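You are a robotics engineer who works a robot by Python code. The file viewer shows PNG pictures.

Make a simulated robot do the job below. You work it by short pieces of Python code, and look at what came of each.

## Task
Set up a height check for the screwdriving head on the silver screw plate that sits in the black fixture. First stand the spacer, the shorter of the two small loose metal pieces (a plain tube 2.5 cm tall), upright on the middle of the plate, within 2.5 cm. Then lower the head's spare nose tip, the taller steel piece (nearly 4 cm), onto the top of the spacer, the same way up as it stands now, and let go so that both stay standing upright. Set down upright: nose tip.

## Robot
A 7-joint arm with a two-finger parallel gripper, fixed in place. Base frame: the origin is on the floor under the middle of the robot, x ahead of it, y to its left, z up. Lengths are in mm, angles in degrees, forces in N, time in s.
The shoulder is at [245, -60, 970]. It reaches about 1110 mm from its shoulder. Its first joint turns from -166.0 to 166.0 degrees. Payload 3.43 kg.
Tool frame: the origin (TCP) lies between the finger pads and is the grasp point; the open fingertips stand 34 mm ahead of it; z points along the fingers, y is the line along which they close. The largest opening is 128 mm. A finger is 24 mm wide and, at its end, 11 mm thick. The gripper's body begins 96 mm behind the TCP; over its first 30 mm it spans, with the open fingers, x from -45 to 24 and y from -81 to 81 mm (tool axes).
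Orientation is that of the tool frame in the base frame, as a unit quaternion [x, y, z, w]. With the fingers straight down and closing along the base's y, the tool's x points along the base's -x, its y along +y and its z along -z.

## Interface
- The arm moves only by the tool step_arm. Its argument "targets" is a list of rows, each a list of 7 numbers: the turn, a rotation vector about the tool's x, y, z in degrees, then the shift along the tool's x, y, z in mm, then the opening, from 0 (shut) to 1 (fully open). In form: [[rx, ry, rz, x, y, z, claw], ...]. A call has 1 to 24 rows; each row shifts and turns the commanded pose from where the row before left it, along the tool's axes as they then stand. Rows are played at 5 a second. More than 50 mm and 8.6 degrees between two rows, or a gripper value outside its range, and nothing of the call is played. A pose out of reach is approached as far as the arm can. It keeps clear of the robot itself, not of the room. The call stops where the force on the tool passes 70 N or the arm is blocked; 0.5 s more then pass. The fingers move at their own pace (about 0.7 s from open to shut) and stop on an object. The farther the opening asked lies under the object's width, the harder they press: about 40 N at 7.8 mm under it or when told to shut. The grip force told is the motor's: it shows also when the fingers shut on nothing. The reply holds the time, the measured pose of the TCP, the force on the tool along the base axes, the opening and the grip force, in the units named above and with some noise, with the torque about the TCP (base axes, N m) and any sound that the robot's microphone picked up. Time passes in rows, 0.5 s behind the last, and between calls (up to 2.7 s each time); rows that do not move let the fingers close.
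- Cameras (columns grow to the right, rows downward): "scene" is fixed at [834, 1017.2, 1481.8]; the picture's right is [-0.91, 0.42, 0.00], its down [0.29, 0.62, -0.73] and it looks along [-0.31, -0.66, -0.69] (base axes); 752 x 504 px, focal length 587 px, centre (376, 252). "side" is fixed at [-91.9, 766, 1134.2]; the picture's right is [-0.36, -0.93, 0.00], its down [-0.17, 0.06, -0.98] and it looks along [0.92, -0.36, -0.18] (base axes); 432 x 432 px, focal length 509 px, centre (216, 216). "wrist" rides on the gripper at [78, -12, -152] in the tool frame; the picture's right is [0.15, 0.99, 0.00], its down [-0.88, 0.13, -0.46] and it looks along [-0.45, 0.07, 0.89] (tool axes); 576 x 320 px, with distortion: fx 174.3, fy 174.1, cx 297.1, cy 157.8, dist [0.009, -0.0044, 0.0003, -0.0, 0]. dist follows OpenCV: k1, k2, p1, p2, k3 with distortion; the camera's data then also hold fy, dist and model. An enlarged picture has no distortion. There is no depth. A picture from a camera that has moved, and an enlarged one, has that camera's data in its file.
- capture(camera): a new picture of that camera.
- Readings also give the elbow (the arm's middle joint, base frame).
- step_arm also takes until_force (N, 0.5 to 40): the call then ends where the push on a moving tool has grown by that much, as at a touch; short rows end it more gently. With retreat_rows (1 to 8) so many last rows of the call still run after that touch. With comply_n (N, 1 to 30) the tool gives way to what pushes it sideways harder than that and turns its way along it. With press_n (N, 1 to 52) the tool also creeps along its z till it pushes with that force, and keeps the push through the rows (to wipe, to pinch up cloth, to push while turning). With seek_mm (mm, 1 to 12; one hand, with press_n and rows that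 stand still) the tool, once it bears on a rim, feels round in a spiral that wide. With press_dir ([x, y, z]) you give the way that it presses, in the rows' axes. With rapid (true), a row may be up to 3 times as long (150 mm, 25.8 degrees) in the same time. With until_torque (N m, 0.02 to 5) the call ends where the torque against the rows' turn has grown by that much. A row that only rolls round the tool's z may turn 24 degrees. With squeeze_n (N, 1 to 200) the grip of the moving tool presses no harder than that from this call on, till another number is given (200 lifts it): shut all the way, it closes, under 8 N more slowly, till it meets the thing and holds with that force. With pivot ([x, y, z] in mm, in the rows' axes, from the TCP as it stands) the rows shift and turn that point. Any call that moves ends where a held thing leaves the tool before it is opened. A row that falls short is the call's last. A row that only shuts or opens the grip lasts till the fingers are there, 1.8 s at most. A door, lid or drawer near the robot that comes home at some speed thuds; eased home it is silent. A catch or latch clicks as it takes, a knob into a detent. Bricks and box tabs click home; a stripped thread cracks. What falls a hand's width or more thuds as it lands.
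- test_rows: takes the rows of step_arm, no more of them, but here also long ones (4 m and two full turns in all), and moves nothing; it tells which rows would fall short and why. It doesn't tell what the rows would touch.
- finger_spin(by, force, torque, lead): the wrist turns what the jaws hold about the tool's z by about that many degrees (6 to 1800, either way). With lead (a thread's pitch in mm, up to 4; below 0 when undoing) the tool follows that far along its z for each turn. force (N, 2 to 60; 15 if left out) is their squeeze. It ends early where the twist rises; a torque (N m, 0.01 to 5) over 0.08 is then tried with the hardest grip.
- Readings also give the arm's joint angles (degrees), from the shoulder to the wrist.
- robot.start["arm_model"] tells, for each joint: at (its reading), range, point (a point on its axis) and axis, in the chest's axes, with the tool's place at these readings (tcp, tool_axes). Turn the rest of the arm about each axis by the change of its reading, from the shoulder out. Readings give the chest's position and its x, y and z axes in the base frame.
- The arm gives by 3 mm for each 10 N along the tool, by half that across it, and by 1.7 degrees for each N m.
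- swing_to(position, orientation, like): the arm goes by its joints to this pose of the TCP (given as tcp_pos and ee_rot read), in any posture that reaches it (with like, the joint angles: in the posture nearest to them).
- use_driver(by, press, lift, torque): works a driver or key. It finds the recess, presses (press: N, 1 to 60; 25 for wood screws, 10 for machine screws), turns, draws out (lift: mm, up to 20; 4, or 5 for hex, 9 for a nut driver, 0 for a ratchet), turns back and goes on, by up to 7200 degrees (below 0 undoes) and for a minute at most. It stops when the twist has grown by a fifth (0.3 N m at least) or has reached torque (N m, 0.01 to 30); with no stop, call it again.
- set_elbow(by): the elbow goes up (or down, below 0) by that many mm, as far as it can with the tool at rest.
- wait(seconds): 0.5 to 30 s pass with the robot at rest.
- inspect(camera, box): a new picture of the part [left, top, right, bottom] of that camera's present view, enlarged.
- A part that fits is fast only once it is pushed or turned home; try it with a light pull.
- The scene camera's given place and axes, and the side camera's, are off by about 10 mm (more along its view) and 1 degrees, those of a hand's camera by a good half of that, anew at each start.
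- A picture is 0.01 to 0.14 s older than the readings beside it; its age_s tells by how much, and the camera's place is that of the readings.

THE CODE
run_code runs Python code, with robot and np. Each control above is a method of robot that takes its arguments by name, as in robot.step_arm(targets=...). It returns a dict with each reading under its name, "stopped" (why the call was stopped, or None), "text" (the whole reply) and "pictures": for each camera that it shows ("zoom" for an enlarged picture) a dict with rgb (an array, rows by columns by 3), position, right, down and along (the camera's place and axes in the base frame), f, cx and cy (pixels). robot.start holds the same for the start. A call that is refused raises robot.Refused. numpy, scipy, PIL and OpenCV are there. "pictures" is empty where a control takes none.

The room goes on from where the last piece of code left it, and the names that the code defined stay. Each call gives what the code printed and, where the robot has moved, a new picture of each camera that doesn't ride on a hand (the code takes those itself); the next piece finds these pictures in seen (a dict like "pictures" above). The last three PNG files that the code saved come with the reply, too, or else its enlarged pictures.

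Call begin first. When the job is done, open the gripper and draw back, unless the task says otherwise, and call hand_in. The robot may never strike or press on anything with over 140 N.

Request:
begin()

```text
The code runs in /workdir/runs/start0.
time: 0.0
tcp_pos: [457.1, 302.1, 1120.0]
ee_rot: [0.0, 1.0, 0.001, 0.0]
contact_force: [0.1, -0.1, 0.5]
ft_torque: [-0.02, -0.02, -0.03]
width: 128.0
gripper_force: 0.0
joint angles: [-68.4, -4.4, -5.1, 107.4, 4.7, 76.6, 58.8]
elbow: [250.8, -54.8, 1425.7]
chest position: [258.6, -1.4, 965.8]
chest axes: [[0.9999, 0.0, -0.0137], [0.0, 1.0, 0.0], [0.0137, 0.0, 0.9999]]
at 0 s; pictures: scene, side
```

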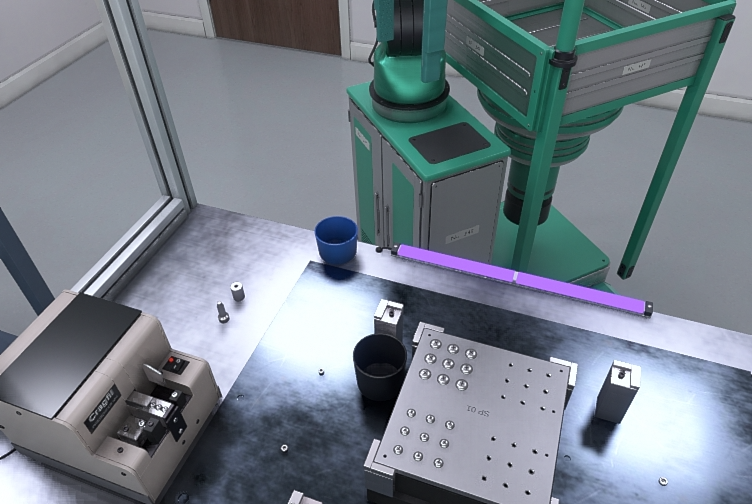

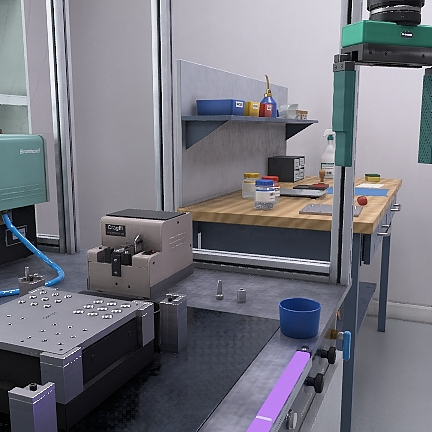

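```python
from PIL import Image
import json
print({k:v for k,v in robot.start.items() if k not in ('pictures',)})
for k,p in robot.start['pictures'].items():
    print(k,{a:b for a,b in p.items() if a!='rgb'})
def save(p,name,s=1):
    im=Image.fromarray(p['rgb'])
    if s!=1: im=im.resize((int(im.width*s),int(im.height*s)),Image.LANCZOS)
    im.save(name)
r=robot.capture(camera='wrist'); save(r['pictures']['wrist'],'w.png',2)
print({a:b for a,b in r['pictures']['wrist'].items() if a!='rgb'})
r=robot.inspect(camera='scene',box=[190,260,280,340]); save(r['pictures']['zoom'],'z1.png')
r=robot.inspect(camera='side',box=[195,260,265,320]); save(r['pictures']['zoom'],'z2.png')
```

```text
{'stopped': None, 'text': 'time: 0.0\ntcp_pos: [457.1, 302.1, 1120.0]\nee_rot: [0.0, 1.0, 0.001, 0.0]\ncontact_force: [0.1, -0.1, 0.5]\nft_torque: [-0.02, -0.02, -0.03]\nwidth: 128.0\ngripper_force: 0.0\njoint angles: [-68.4, -4.4, -5.1, 107.4, 4.7, 76.6, 58.8]\nelbow: [250.8, -54.8, 1425.7]\nchest position: [258.6, -1.4, 965.8]\nchest axes: [[0.9999, 0.0, -0.0137], [0.0, 1.0, 0.0], [0.0137, 0.0, 0.9999]]', 'time': 0.0, 'tcp_pos': [457.1, 302.1, 1120.0], 'ee_rot': [0.0, 1.0, 0.001, 0.0], 'contact_force': [0.1, -0.1, 0.5], 'ft_torque': [-0.02, -0.02, -0.03], 'width': 128.0, 'gripper_force': 0.0, 'joint angles': [-68.4, -4.4, -5.1, 107.4, 4.7, 76.6, 58.8], 'elbow': [250.8, -54.8, 1425.7], 'chest position': [258.6, -1.4, 965.8], 'chest axes': [[0.9999, 0.0, -0.0137], [0.0, 1.0, 0.0], [0.0137, 0.0, 0.9999]], 'arm_model': {'at': [-68.45, -4.43, -5.15, 107.38, 4.67, 76.63, 58.78], 'range': [[-164.0, 164.0], [-84.0, 118.0], [-147.0, 147.0], [2.0, 147.0], [-84.0, 84.0], [-115.0, 115.0], [-172.0, 172.0]], 'point': [[-11.2, -60.0, -146.5], [-13.3, -60.0, 3.5], [-19.0, -69.8, 139.7], [-13.9, -55.9, 461.1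], [129.6, 229.4, 432.0], [173.7, 301.1, 413.3], [175.6, 301.1, 343.3]], 'axis': [[0.0137, 0.0, -0.9999], [-0.93, 0.3674, -0.0127], [-0.042, -0.0718, 0.9965], [-0.8935, 0.4491, -0.0053], [-0.0935, -0.1975, -0.9758], [-0.8548, 0.5185, -0.023], [0.0271, 0.0002, -0.9996]], 'slides': [False, False, False, False, False, False, False], 'tcp': [180.5, 301.2, 162.4], 'tool_axes': [[-0.9996, 0.0002, -0.0271], [0.0002, 1.0, 0.0002], [0.0271, 0.0002, -0.9996]]}}
scene {'position': array([ 834. , 1017.2, 1481.8]), 'right': array([-0.9057,  0.4239,  0.    ]), 'down': array([ 0.2913,  0.6224, -0.7265]), 'along': array([-0.3079, -0.658 , -0.6872]), 'f': 587.1, 'cx': 376.0, 'cy': 252.0, 'age_s': 0.06}
wrist {'position': array([ 378.9,  289.7, 1271.4]), 'right': array([-1.472e-01,  9.891e-01, -1.000e-04]), 'down': array([0.8805, 0.1311, 0.4556]), 'along': array([ 0.4507,  0.067 , -0.8901]), 'f': 174.3, 'cx': 297.1, 'cy': 157.8, 'fy': 174.1, 'dist': array([ 0.009 , -0.0044,  0.0003, -0.    ,  0.    ]), 'model': 'radial', 'age_s': 0.041}
side {'position': array([ -91.9,  766. , 1134.2]), 'right': array([-0.3637, -0.9315,  0.    ]), 'down': array([-0.1655,  0.0646, -0.9841]), 'along': array([ 0.9167, -0.3579, -0.1777]), 'f': 509.3, 'cx': 216.0, 'cy': 216.0, 'age_s': 0.064}
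{'position': array([ 378.9,  289.7, 1271.4]), 'right': array([-1.472e-01,  9.891e-01, -1.000e-04]), 'down': array([0.8805, 0.1311, 0.4556]), 'along': array([ 0.4507,  0.067 , -0.8901]), 'f': 174.3, 'cx': 297.1, 'cy': 157.8, 'fy': 174.1, 'dist': array([ 0.009 , -0.0044,  0.0003, -0.    ,  0.    ]), 'model': 'radial', 'age_s': 0.041}
at 0 s; pictures: w.png, z1.png, z2.png
```

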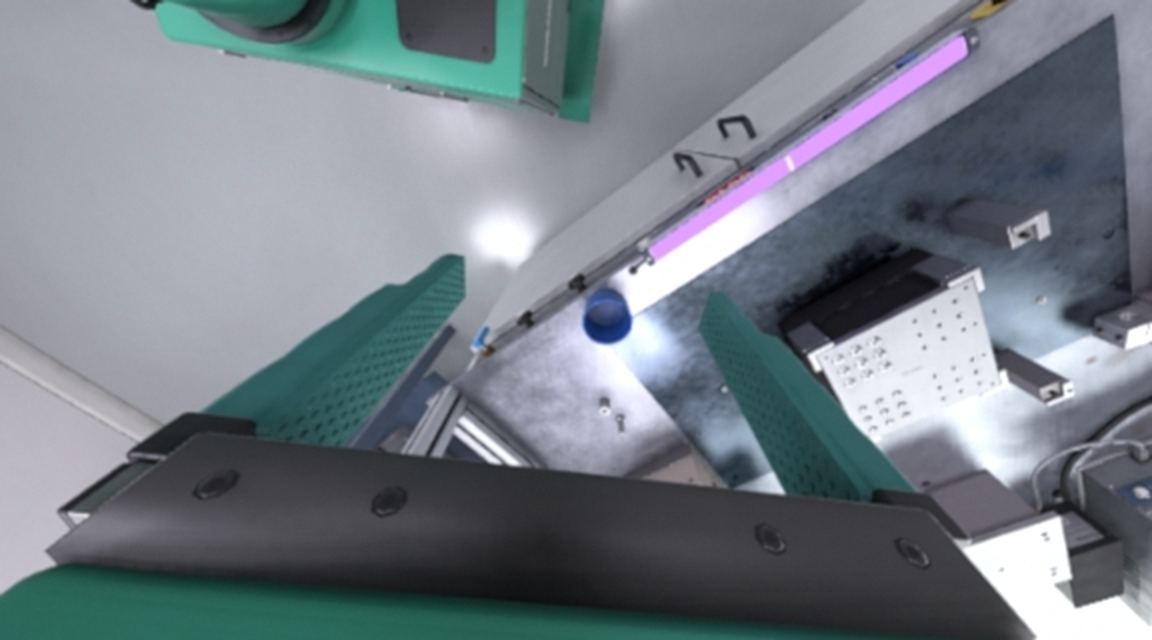

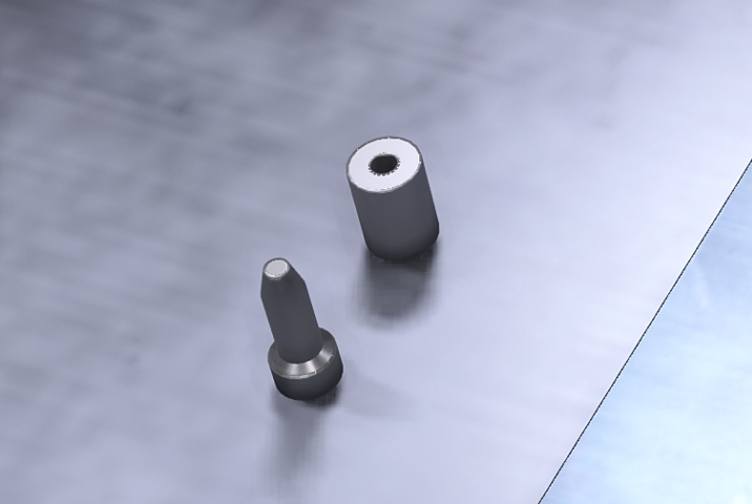

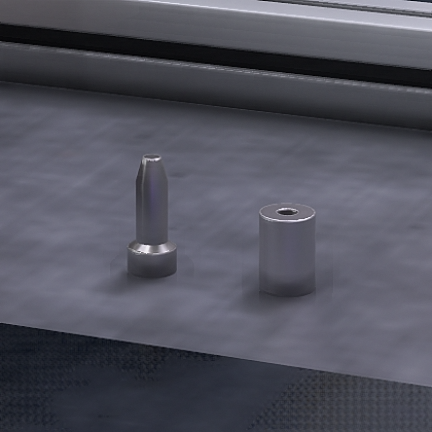

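```python
import cv2
from scipy.spatial.transform import Rotation as R
np.set_printoptions(precision=2,suppress=True)
def ray(p,u,v):
    if 'dist' in p and p.get('dist') is not None:
        K=np.array([[p['f'],0,p['cx']],[0,p.get('fy',p['f']),p['cy']],[0,0,1]])
        x,y=cv2.undistortPoints(np.array([[[u,v]]],float),K,np.array(p['dist'],float))[0,0]
    else:
        x=(u-p['cx'])/p['f'];y=(v-p['cy'])/p.get('fy',p['f'])
    d=np.array(p['along'])+x*np.array(p['right'])+y*np.array(p['down'])
    return np.array(p['position'],float),d/np.linalg.norm(d)
def tri(rays):
    A=np.zeros((3,3));b=np.zeros(3)
    for o,d in rays:
        M=np.eye(3)-np.outer(d,d);A+=M;b+=M@o
    X=np.linalg.solve(A,b)
    return X,np.array([np.linalg.norm(np.cross(X-o,d)) for o,d in rays])
def onz(p,u,v,z):
    o,d=ray(p,u,v);return o+d*(z-o[2])/d[2]
def proj(p,X):
    v=np.array(X)-p['position'];z=v@p['along']
    return np.array([p['cx']+p['f']*(v@p['right'])/z,p['cy']+p.get('fy',p['f'])*(v@p['down'])/z])
def zoom(cam,box,name):
    p=robot.inspect(camera=cam,box=[int(b) for b in box])['pictures']['zoom'];save(p,name);return p
zs=zoom('scene',[190,260,280,340],'t.png');zd=zoom('side',[195,260,265,320],'t.png')
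print({a:b for a,b in zs.items() if a!='rgb'})
print('spacer top',tri([ray(zs,384,164),ray(zd,287,212)]))
print('tip top',tri([ray(zs,276,268),ray(zd,151,157)]))
ps=zoom('scene',[340,290,640,504],'z1.png');pd=zoom('side',[0,250,200,432],'z2.png')
import os;os.remove('t.png')
```

```text
{'position': array([ 834. , 1017.2, 1481.8]), 'right': array([-0.91,  0.42,  0.  ]), 'down': array([ 0.29,  0.62, -0.73]), 'along': array([-0.31, -0.66, -0.69]), 'f': 3698.6, 'cx': 1264.3, 'cy': -50.4, 'age_s': 0.06}
spacer top (array([766.77, 373.8 , 824.51]), array([5.71, 5.71]))
tip top (array([799.35, 406.75, 836.31]), array([5.39, 5.39]))
at 0 s; pictures: z1.png, z2.png
```

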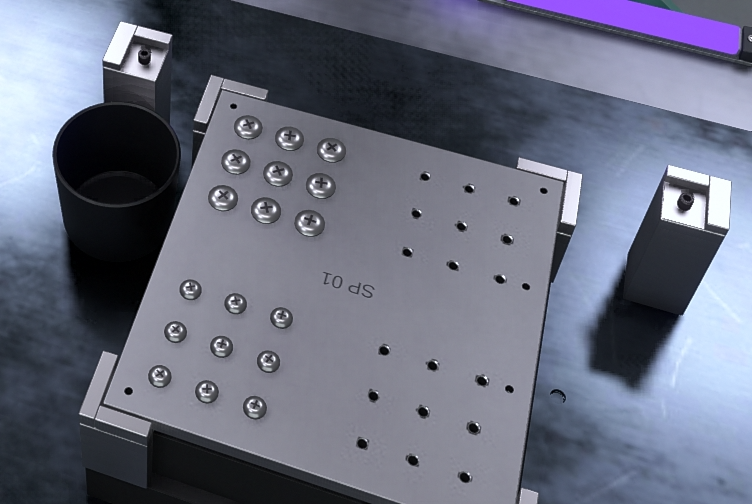

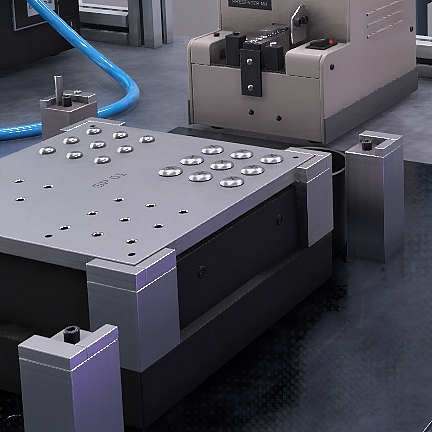

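```python
for n,a,b in [('c1',(233,106),(296,158)),('c2',(544,190),(132,254)),('label',(348,285),(110,182)),('post',(144,52),(367,141)),('post2',(686,197),(72,331))]:
    print(n,tri([ray(ps,*a),ray(pd,*b)]))
for n,a in [('c1',(233,106)),('c2',(544,190)),('c3',(128,391))]:
    print(n,onz(ps,*a,885))
r=robot.capture(camera='side');save(r['pictures']['side'],'z1.png',2)
r=robot.capture(camera='scene');save(r['pictures']['scene'],'z2.png',2)
p=zoom('wrist',[380,100,576,320],'z3.png')
```

```text
c1 (array([572.81, 621.55, 889.23]), array([2.56, 2.56]))
c2 (array([455.33, 734.54, 891.51]), array([0.66, 0.66]))
label (array([574.02, 737.42, 887.27]), array([0.18, 0.18]))
post (array([598.74, 565.98, 886.12]), array([3.88, 3.88]))
post2 (array([390.13, 766.38, 888.4 ]), array([1.6, 1.6]))
c1 [570.39 615.62 885.  ]
c2 [451.23 732.15 885.  ]
c3 [694.21 740.65 885.  ]
at 0 s; pictures: z1.png, z2.png, z3.png
```

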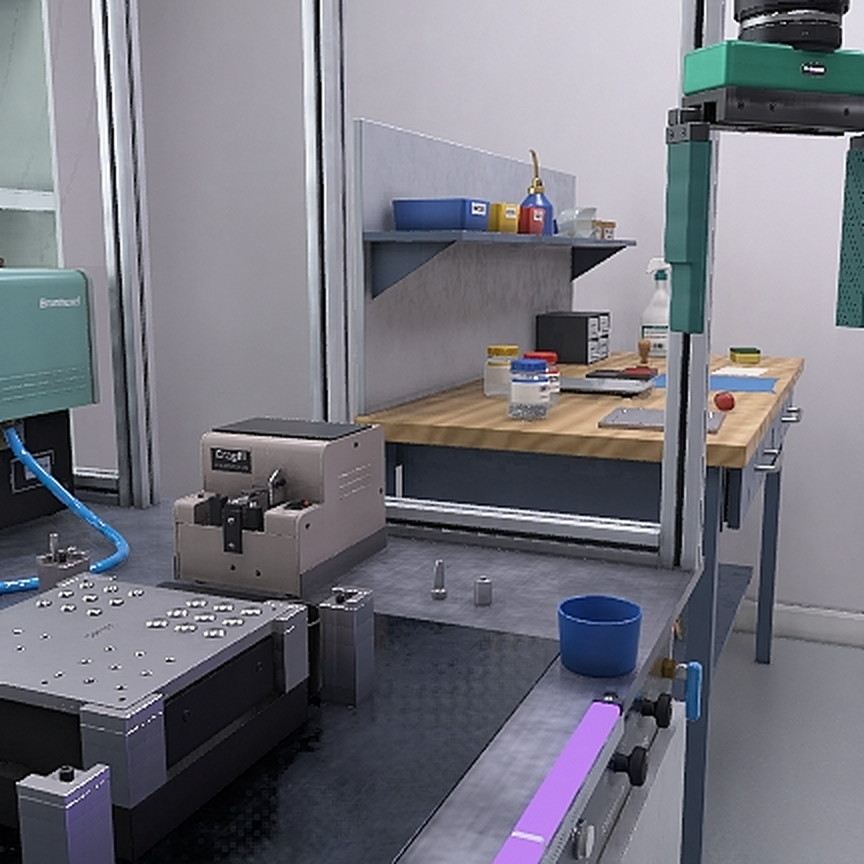

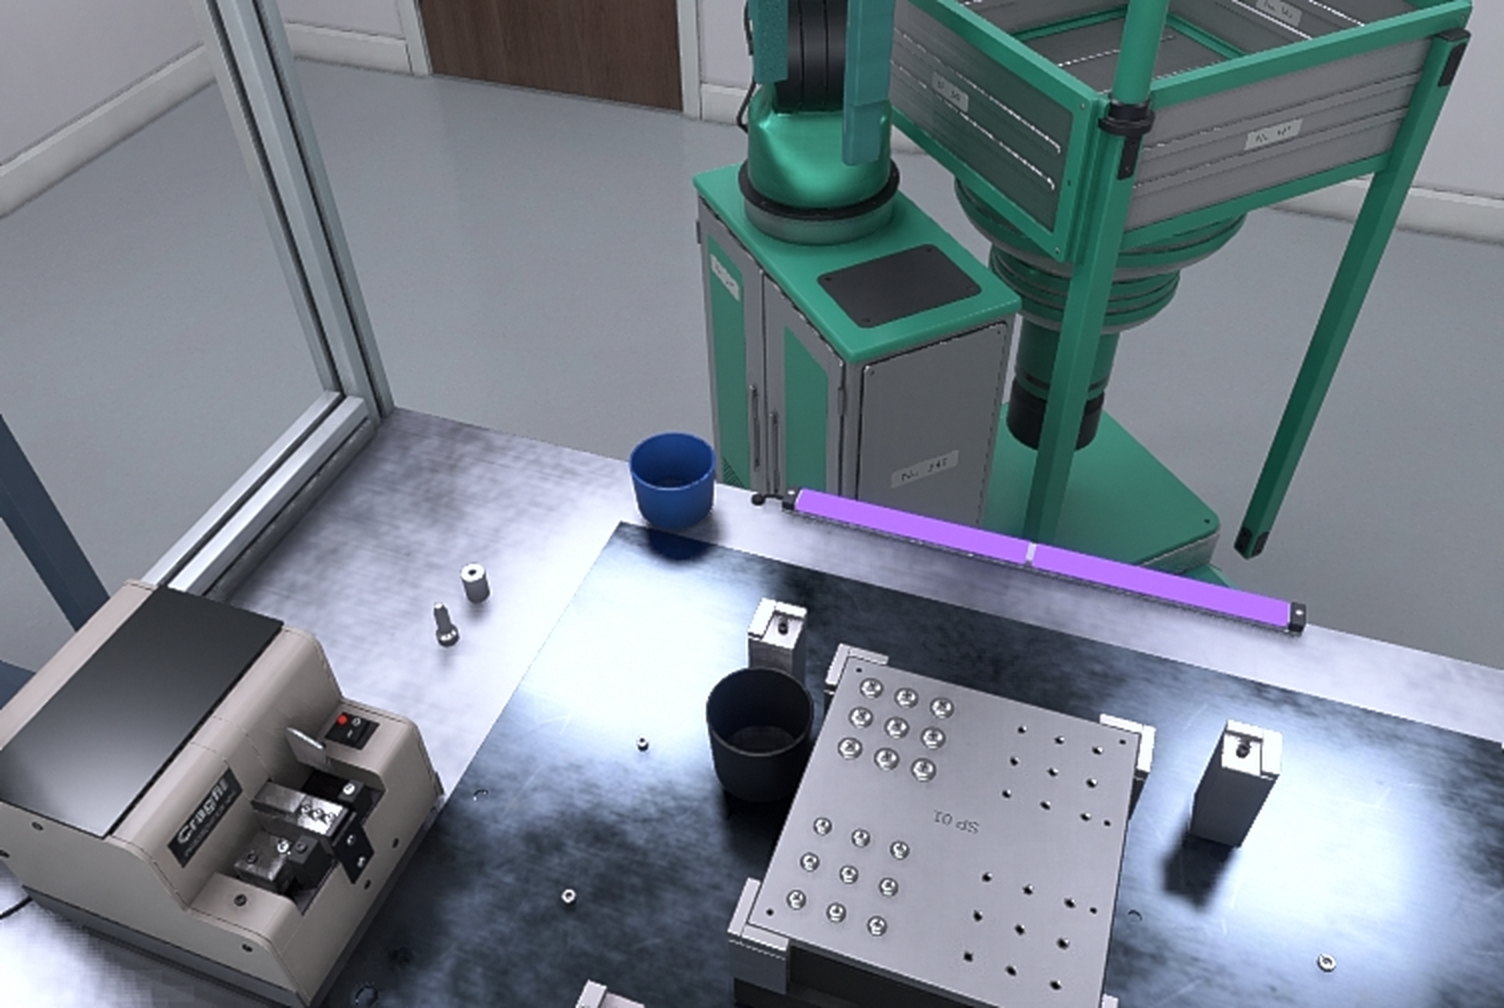

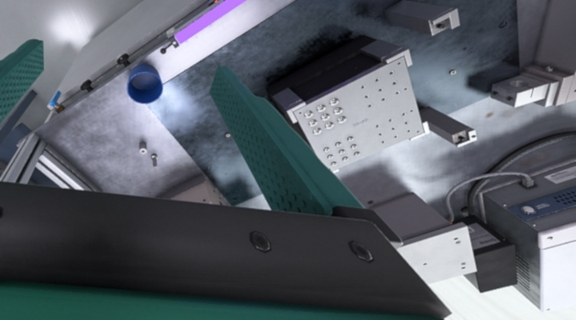

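```python
last=robot.start
def upd(r):
    global last
    if 'tcp_pos' in r: last=r
    return r
def show(r=None):
    r=r or last
    print('t',r.get('time'),'pos',r['tcp_pos'],'rot',r['ee_rot'],'F',r['contact_force'],'T',r.get('ft_torque'),'w',r['width'],'g',r['gripper_force'],'stop',r['stopped'],'elbow',r.get('elbow'),'q',r.get('joint angles'))
def Rdown(yaw,tilt=0):
    return R.from_euler('z',yaw,degrees=True)*R.from_quat([0,1,0,0])*R.from_euler('y',tilt,degrees=True)
claw=1.0
def rows_to(pos,rot=None,step=30,rstep=6,c=None,frm=None):
    p0=np.array(last['tcp_pos']) if frm is None else np.array(frm[0]);R0=R.from_quat(last['ee_rot']) if frm is None else frm[1]
    pos=np.array(pos,float);rot=R0 if rot is None else rot
    dv=(R0.inv()*rot).as_rotvec()
    n=int(max(1,np.ceil(np.linalg.norm(pos-p0)/step),np.ceil(np.degrees(np.linalg.norm(dv))/rstep)))
    rows=[];Rc=R0
    for i in range(n):
        d=Rc.inv().apply((pos-p0)/n)
        rows.append(list(np.degrees(dv/n))+list(d)+[claw if c is None else c])
        Rc=Rc*R.from_rotvec(dv/n)
    return [[float(x) for x in r] for r in rows]
def move(pos,rot=None,step=30,rstep=6,**kw):
    rows=rows_to(pos,rot,step,rstep)
    for i in range(0,len(rows),24):
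        r=upd(robot.step_arm(targets=rows[i:i+24],**kw))
        if r['stopped']: print('STOP',r['stopped']);break
    return r
def wrist(name,s=2):
    p=robot.capture(camera='wrist')['pictures']['wrist'];save(p,name,s);return p
print(robot.test_rows(targets=rows_to([500,400,1120],Rdown(45)))['text'])
r=move([500,400,1120],Rdown(45));show()
w1=wrist('w.png')
```

```text
every row is in reach
t 2.1 pos [497.1, 398.4, 1120.6] rot [-0.382, 0.924, -0.003, -0.001] F [-0.1, -0.1, 0.2] T [-0.08, 0.0, 0.0] w 128.0 g 0.0 stop None elbow [291.5, 42.3, 1412.6] q [-70.4, 9.0, -9.3, 91.9, -3.5, 79.0, 19.7]
at 2 s; pictures: scene, side, w.png
```

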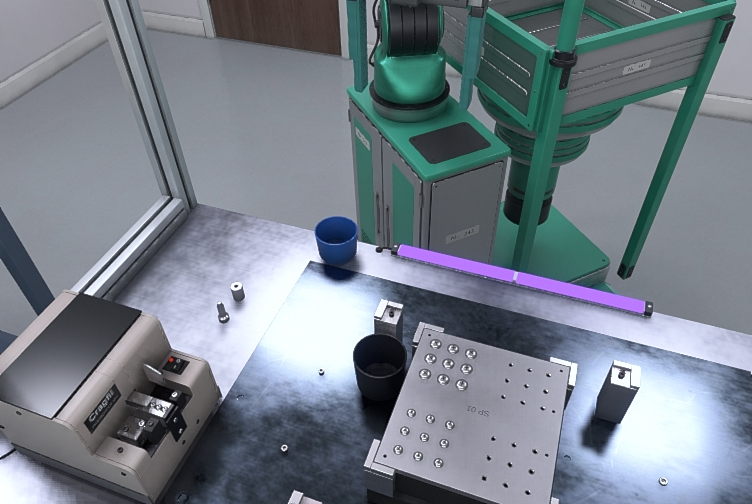

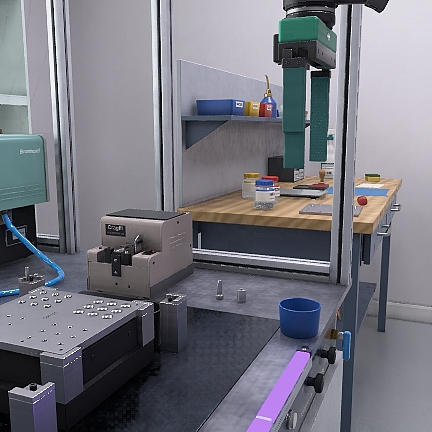

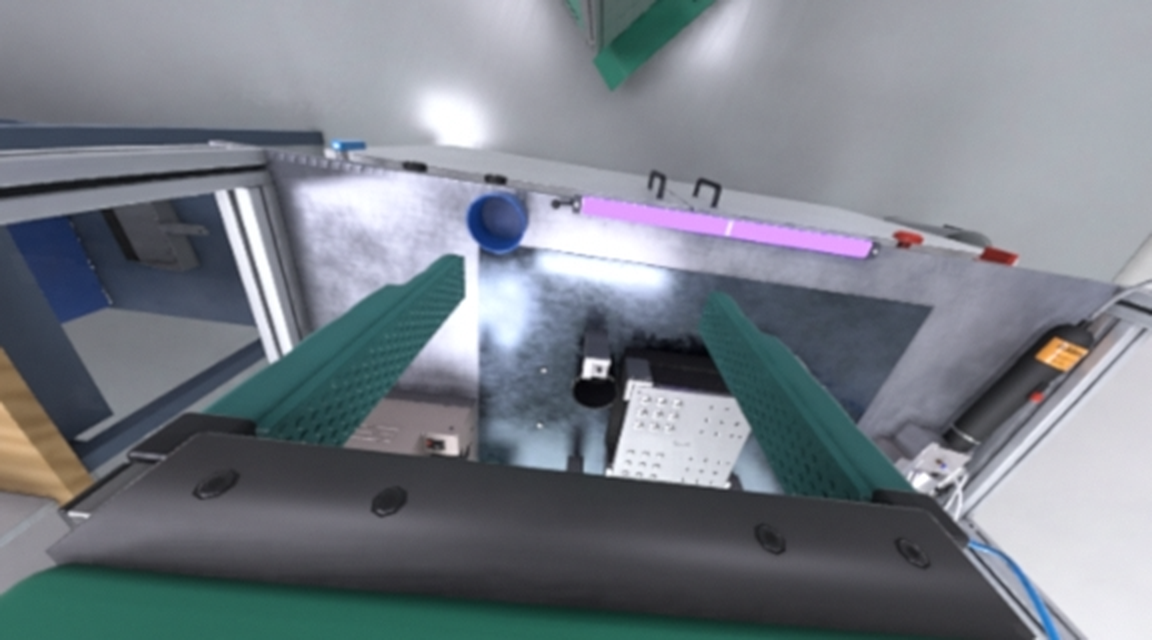

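```python
r=upd(robot.wait(seconds=0.5));show()
print(robot.test_rows(targets=rows_to([500,400,1120],Rdown(45,-45)))['text'])
r=move([500,400,1120],Rdown(45,-45));show()
r=upd(robot.wait(seconds=0.5));show()
w2=wrist('w.png')
```

```text
t 2.6 pos [496.9, 398.0, 1120.9] rot [-0.382, 0.924, 0.0, -0.001] F [-0.4, 0.2, -0.9] T [-0.01, 0.04, 0.02] w 128.0 g 0.1 stop None elbow [288.9, 43.6, 1414.9] q [-70.2, 8.9, -9.1, 92.1, -3.6, 78.7, 19.9]
every row is in reach
t 5.4 pos [501.0, 401.1, 1119.4] rot [-0.352, 0.855, 0.146, 0.352] F [0.9, 0.1, 0.1] T [0.0, 0.02, 0.02] w 128.0 g 0.1 stop None elbow [241.5, -86.3, 1426.5] q [-81.9, -8.4, -3.9, 122.5, 25.9, 23.3, 13.1]
t 5.9 pos [501.3, 399.3, 1119.4] rot [-0.352, 0.855, 0.146, 0.352] F [-0.3, 0.9, 0.9] T [-0.01, 0.0, -0.01] w 128.0 g 0.1 stop None elbow [243.2, -86.3, 1430.1] q [-81.8, -8.5, -3.9, 122.6, 25.9, 23.4, 13.1]
at 6 s; pictures: scene, side, w.png
```

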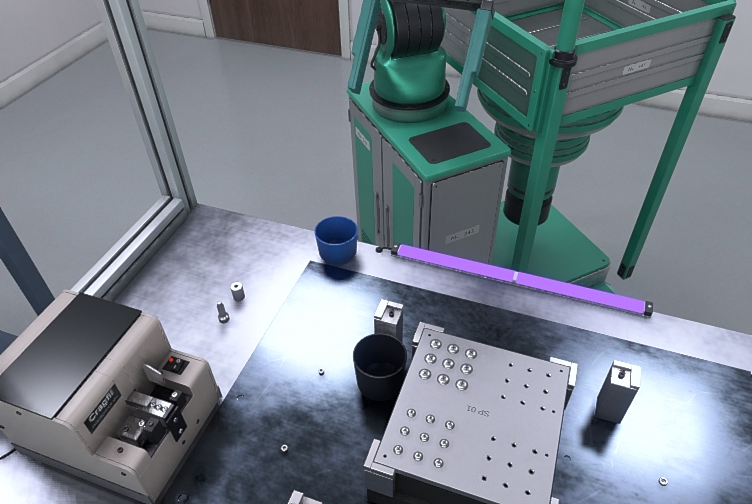

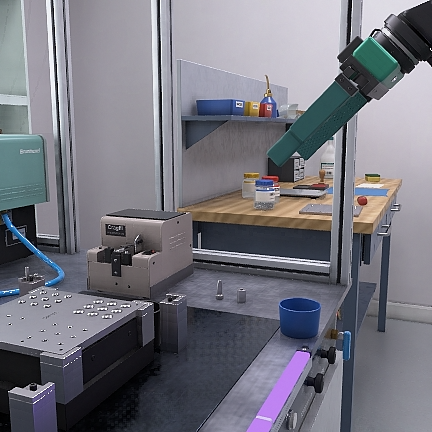

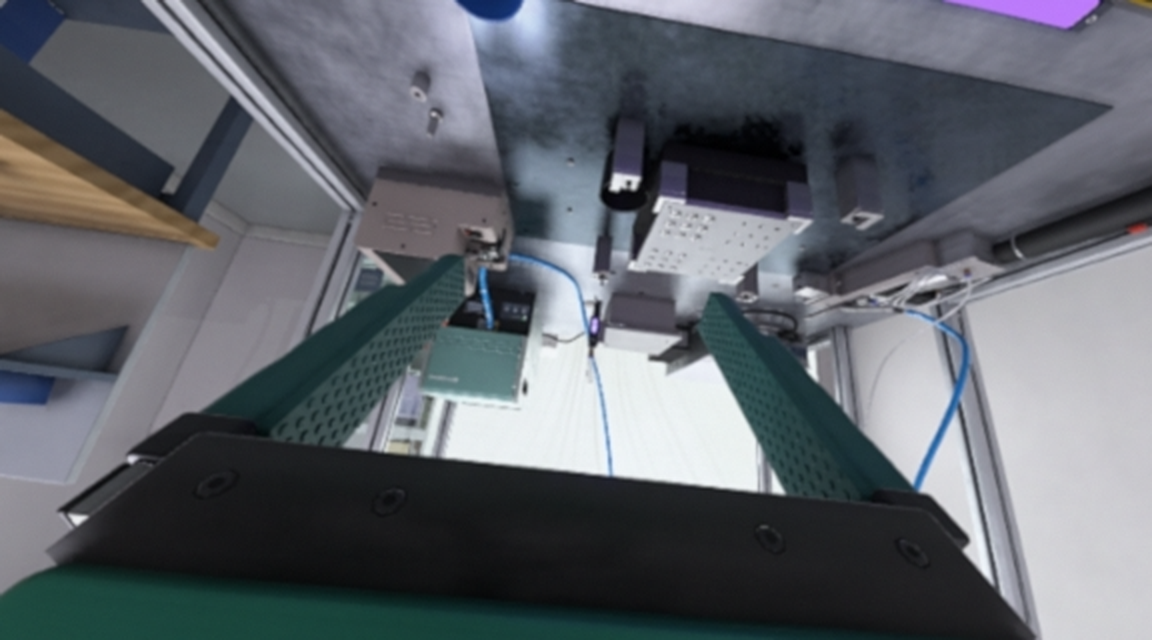

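```python
rows=rows_to([520,420,1230],Rdown(45,-90))
print(robot.test_rows(targets=rows)['text'])
```

```text
every row is in reach
at 6 s; pictures: scene, side
```

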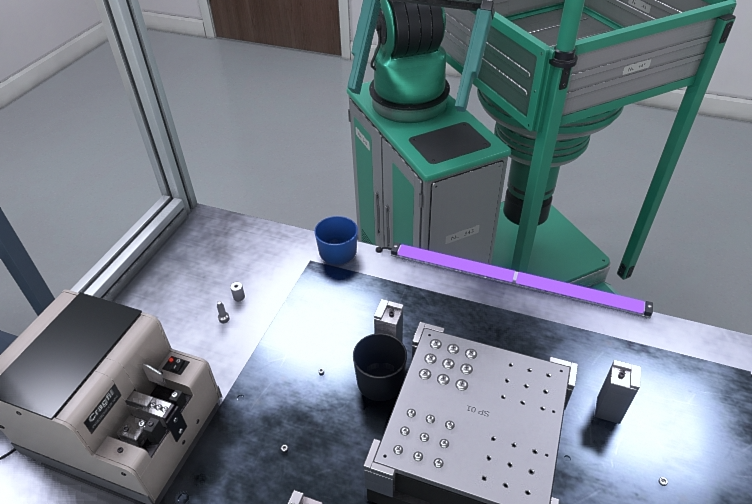

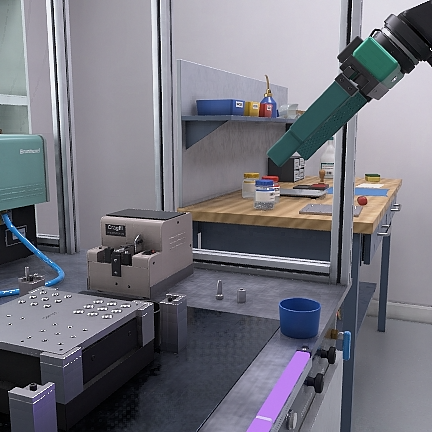

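```python
S=robot.start['pictures']['scene'];D=robot.start['pictures']['side']
U=np.array([1,1,0])/2**.5;V=np.array([-1,1,0])/2**.5
def uv(X): return np.array([X@U,X@V,X[2]])
def xyz(u,v,z): return u*U+v*V+np.array([0,0,z])
print('feeder top front',uv(tri([ray(S,141,311),ray(D,324/2,436/2)])[0]),tri([ray(S,141,311),ray(D,324/2,436/2)])[1])
print('feeder top back',uv(tri([ray(S,80,293),ray(D,370/2,426/2)])[0]))
print('post foot',uv(onz(S,195,205,800)),'cup',uv(tri([ray(S,336,229),ray(D,300,304)])[0]))
print('spacer',uv(np.array([766.77, 373.8 , 824.51])),'tip',uv(np.array([799.35, 406.75, 836.31])),'plate',uv(np.array([574,737,888])))
r=move([520,420,1080],Rdown(45));show()
r=move(xyz(770,-200,1020),Rdown(45));show()
r=upd(robot.wait(seconds=0.5));show()
w3=wrist('w.png')
```

```text
feeder top front [ 980.26 -281.7   951.93] [7.1 7.1]
feeder top back [ 976.97 -375.11  946.79]
post foot [ 626.5  -473.25  800.  ] cup [ 664.07 -171.29  852.68]
spacer [ 806.5  -277.87  824.51] tip [ 852.84 -277.61  836.31] plate [927.02 115.26 888.  ]
t 8.0 pos [520.8, 421.7, 1080.4] rot [-0.384, 0.923, 0.001, 0.002] F [0.5, 0.7, 0.1] T [0.0, 0.01, -0.05] w 128.0 g 0.2 stop None elbow [304.9, 73.2, 1404.2] q [-68.5, 13.3, -8.9, 92.0, -4.9, 74.2, 19.5]
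t 9.6 pos [687.7, 404.8, 1020.1] rot [-0.385, 0.923, 0.0, 0.0] F [-0.6, 1.0, 0.3] T [-0.01, -0.02, -0.02] w 128.0 g 0.0 stop None elbow [390.3, 125.8, 1360.5] q [-54.7, 26.0, -14.0, 81.9, -17.7, 71.5, 13.8]
t 10.1 pos [687.6, 404.8, 1020.0] rot [-0.384, 0.923, 0.0, 0.001] F [-0.4, -0.2, 0.9] T [-0.04, -0.03, 0.03] w 128.0 g 0.0 stop None elbow [390.3, 125.8, 1360.5] q [-55.0, 25.9, -14.2, 82.0, -17.5, 71.3, 13.7]
at 10 s; pictures: scene, side, w.png
```

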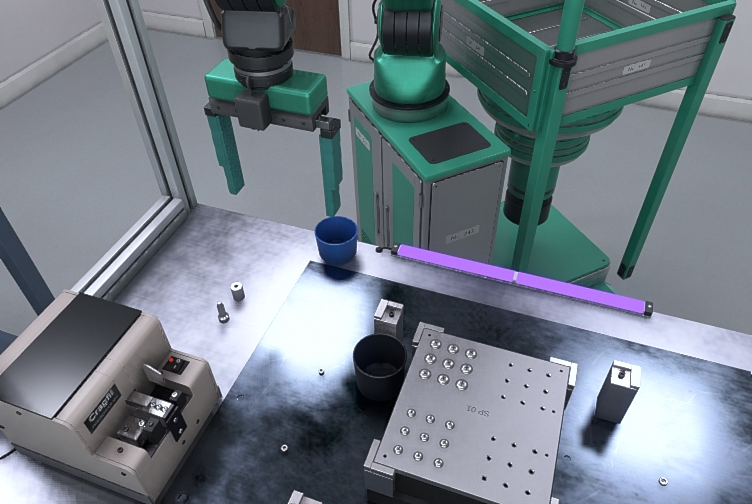

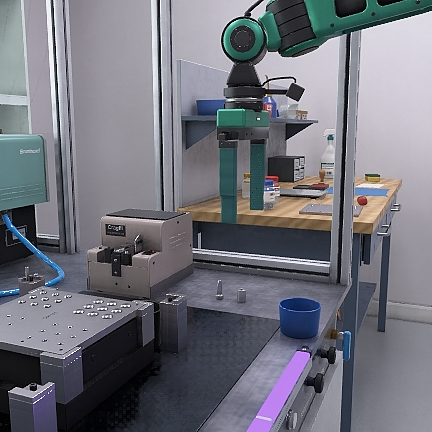

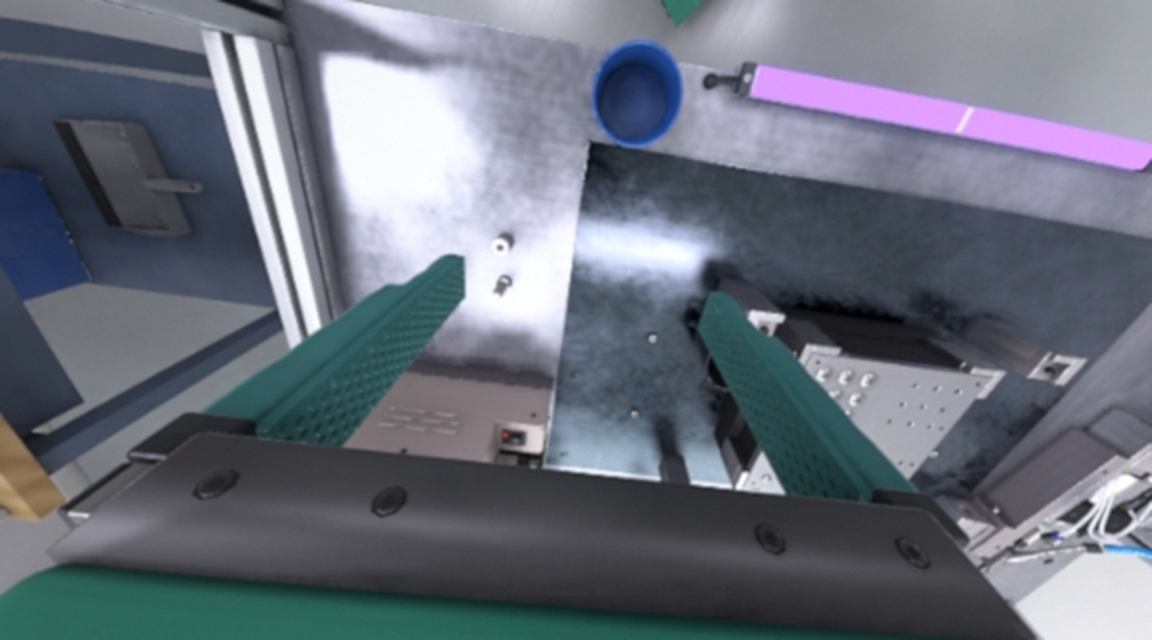

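```python
sp0=np.array([766.77, 373.8 , 824.51]);tp0=np.array([799.35, 406.75, 836.31])
obs=[]
def wz(X,name,h=30,w=None):
    p=robot.capture(camera='wrist')['pictures']['wrist']
    c=proj(p,X);w=w or h*1.8
    l=int(np.clip(c[0]-w,0,576-2*w));t=int(np.clip(c[1]-h,0,320-2*h))
    z=robot.inspect(camera='wrist',box=[l,t,int(l+2*w),int(t+2*h)])['pictures']['zoom']
    z['tcp']=np.array(last['tcp_pos']);z['rot']=np.array(last['ee_rot'])
    if name: save(z,name,2)
    return z
def goto(pos,rot=None,step=30,fine=2,**kw):
    move(pos,rot,step,**kw);upd(robot.wait(seconds=0.5))
    for i in range(fine):
        e=np.linalg.norm(np.array(last['tcp_pos'])-pos)
        ea=0 if rot is None else np.degrees((R.from_quat(last['ee_rot']).inv()*rot).magnitude())
        if e<0.6 and ea<0.3: break
        move(pos,rot,step,**kw);upd(robot.wait(seconds=0.5))
    return last
mid=(sp0+tp0)/2
a1=wz(mid,'z1.png',27)
claw=0.45
goto(xyz(806,-278,940),Rdown(45));show()
a2=wz(mid,'z2.png',35)
w=wrist('w.png')
```

```text
t 13.6 pos [766.0, 373.3, 940.3] rot [-0.381, 0.925, -0.001, -0.001] F [-0.6, 0.0, -0.2] T [-0.02, -0.02, -0.01] w 58.0 g 0.0 stop None elbow [445.2, 146.7, 1327.1] q [-48.4, 33.8, -15.9, 80.9, -19.6, 64.7, 8.1]
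at 14 s; pictures: scene, side, z1.png, z2.png, w.png
```

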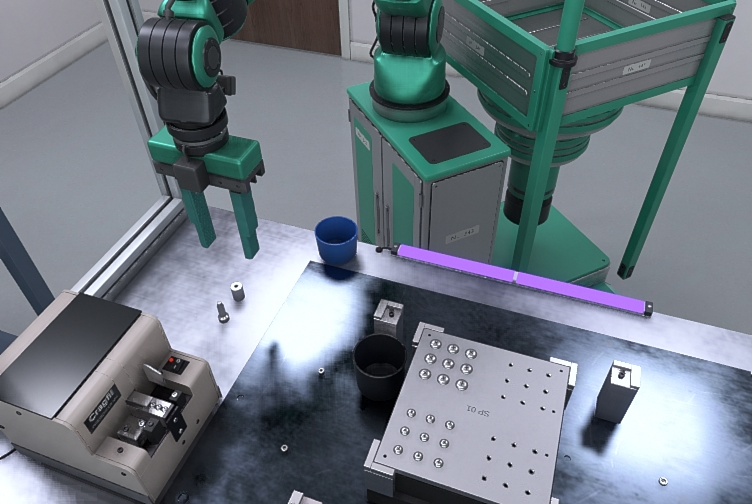

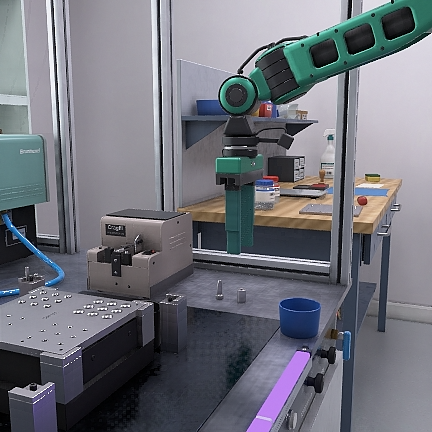

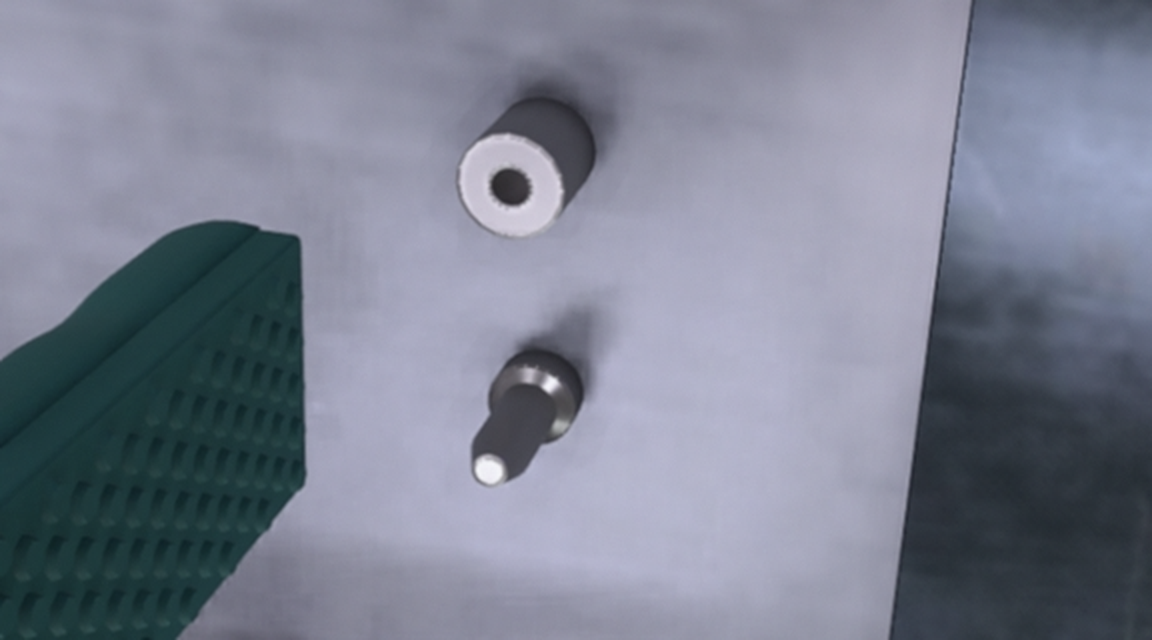

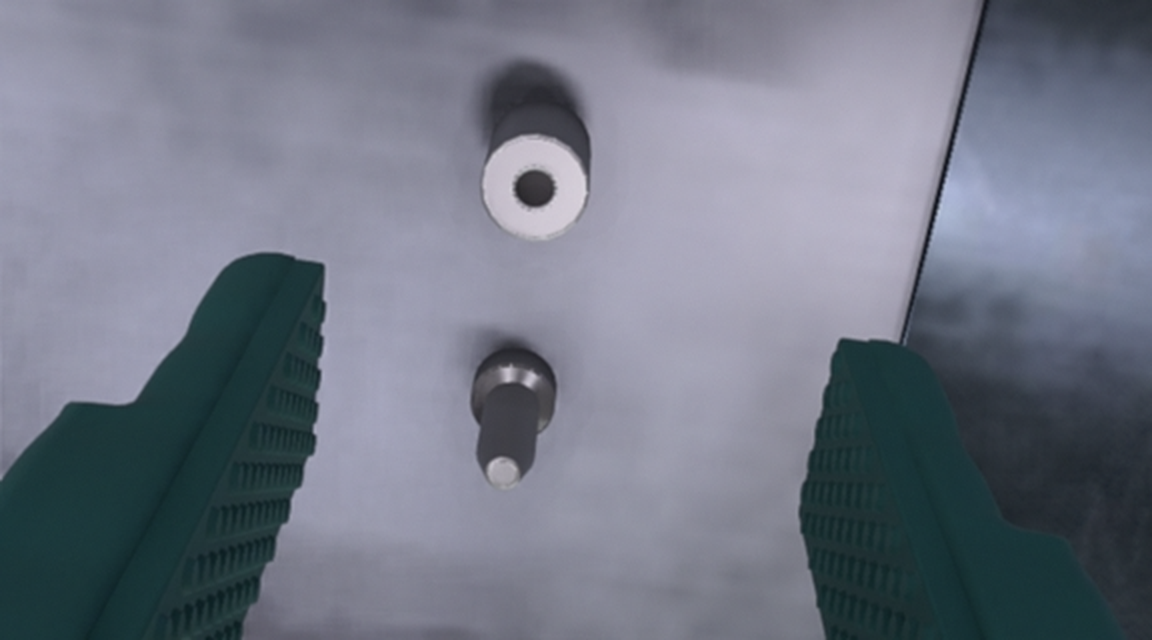

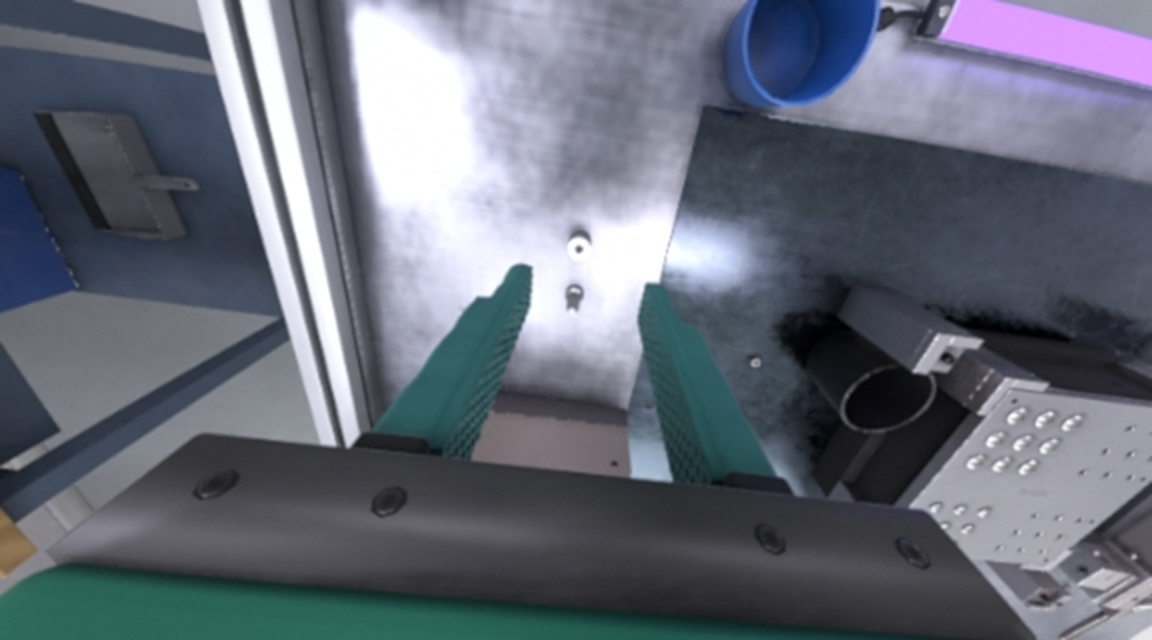

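```python
print(tri([ray(a1,510/2,186/2),ray(a2,535/2,188/2)]),tri([ray(a1,489/2,470/2),ray(a2,503/2,472/2)]))
goto(xyz(806,-278,920),Rdown(100));show()
a3=wz(mid,'z1.png',35)
goto(xyz(806,-270,920),Rdown(-10));show()
a4=wz(mid,'z2.png',35)
goto(xyz(790,-278,890),Rdown(45));show()
a5=wz(mid,'z3.png',40)
```

```text
(array([773.08, 364.01, 837.43]), array([0.03, 0.03])) (array([805.3 , 397.26, 849.82]), array([0.09, 0.09]))
t 18.5 pos [764.2, 372.7, 918.7] rot [0.767, -0.642, 0.0, -0.001] F [1.3, -0.2, 0.4] T [-0.01, 0.02, -0.01] w 58.0 g 0.1 stop None elbow [433.7, 172.9, 1314.0] q [-54.9, 36.7, -29.5, 81.6, -34.9, 59.9, -38.3]
t 25.4 pos [759.9, 377.5, 920.7] rot [0.088, 0.996, 0.002, -0.003] F [-0.5, -0.8, -0.2] T [0.02, 0.02, 0.0] w 58.0 g 0.1 stop None elbow [451.6, 131.8, 1328.1] q [-42.6, 33.4, -3.0, 83.5, -3.2, 62.5, 53.1]
t 30.2 pos [756.1, 361.5, 889.9] rot [-0.385, 0.923, 0.0, 0.0] F [0.1, -0.1, -0.6] T [0.03, -0.01, -0.02] w 58.0 g 0.0 stop None elbow [441.6, 151.2, 1325.0] q [-49.4, 34.2, -16.5, 88.0, -16.3, 57.2, 4.3]
at 30 s; pictures: scene, side, z1.png, z2.png, z3.png
```

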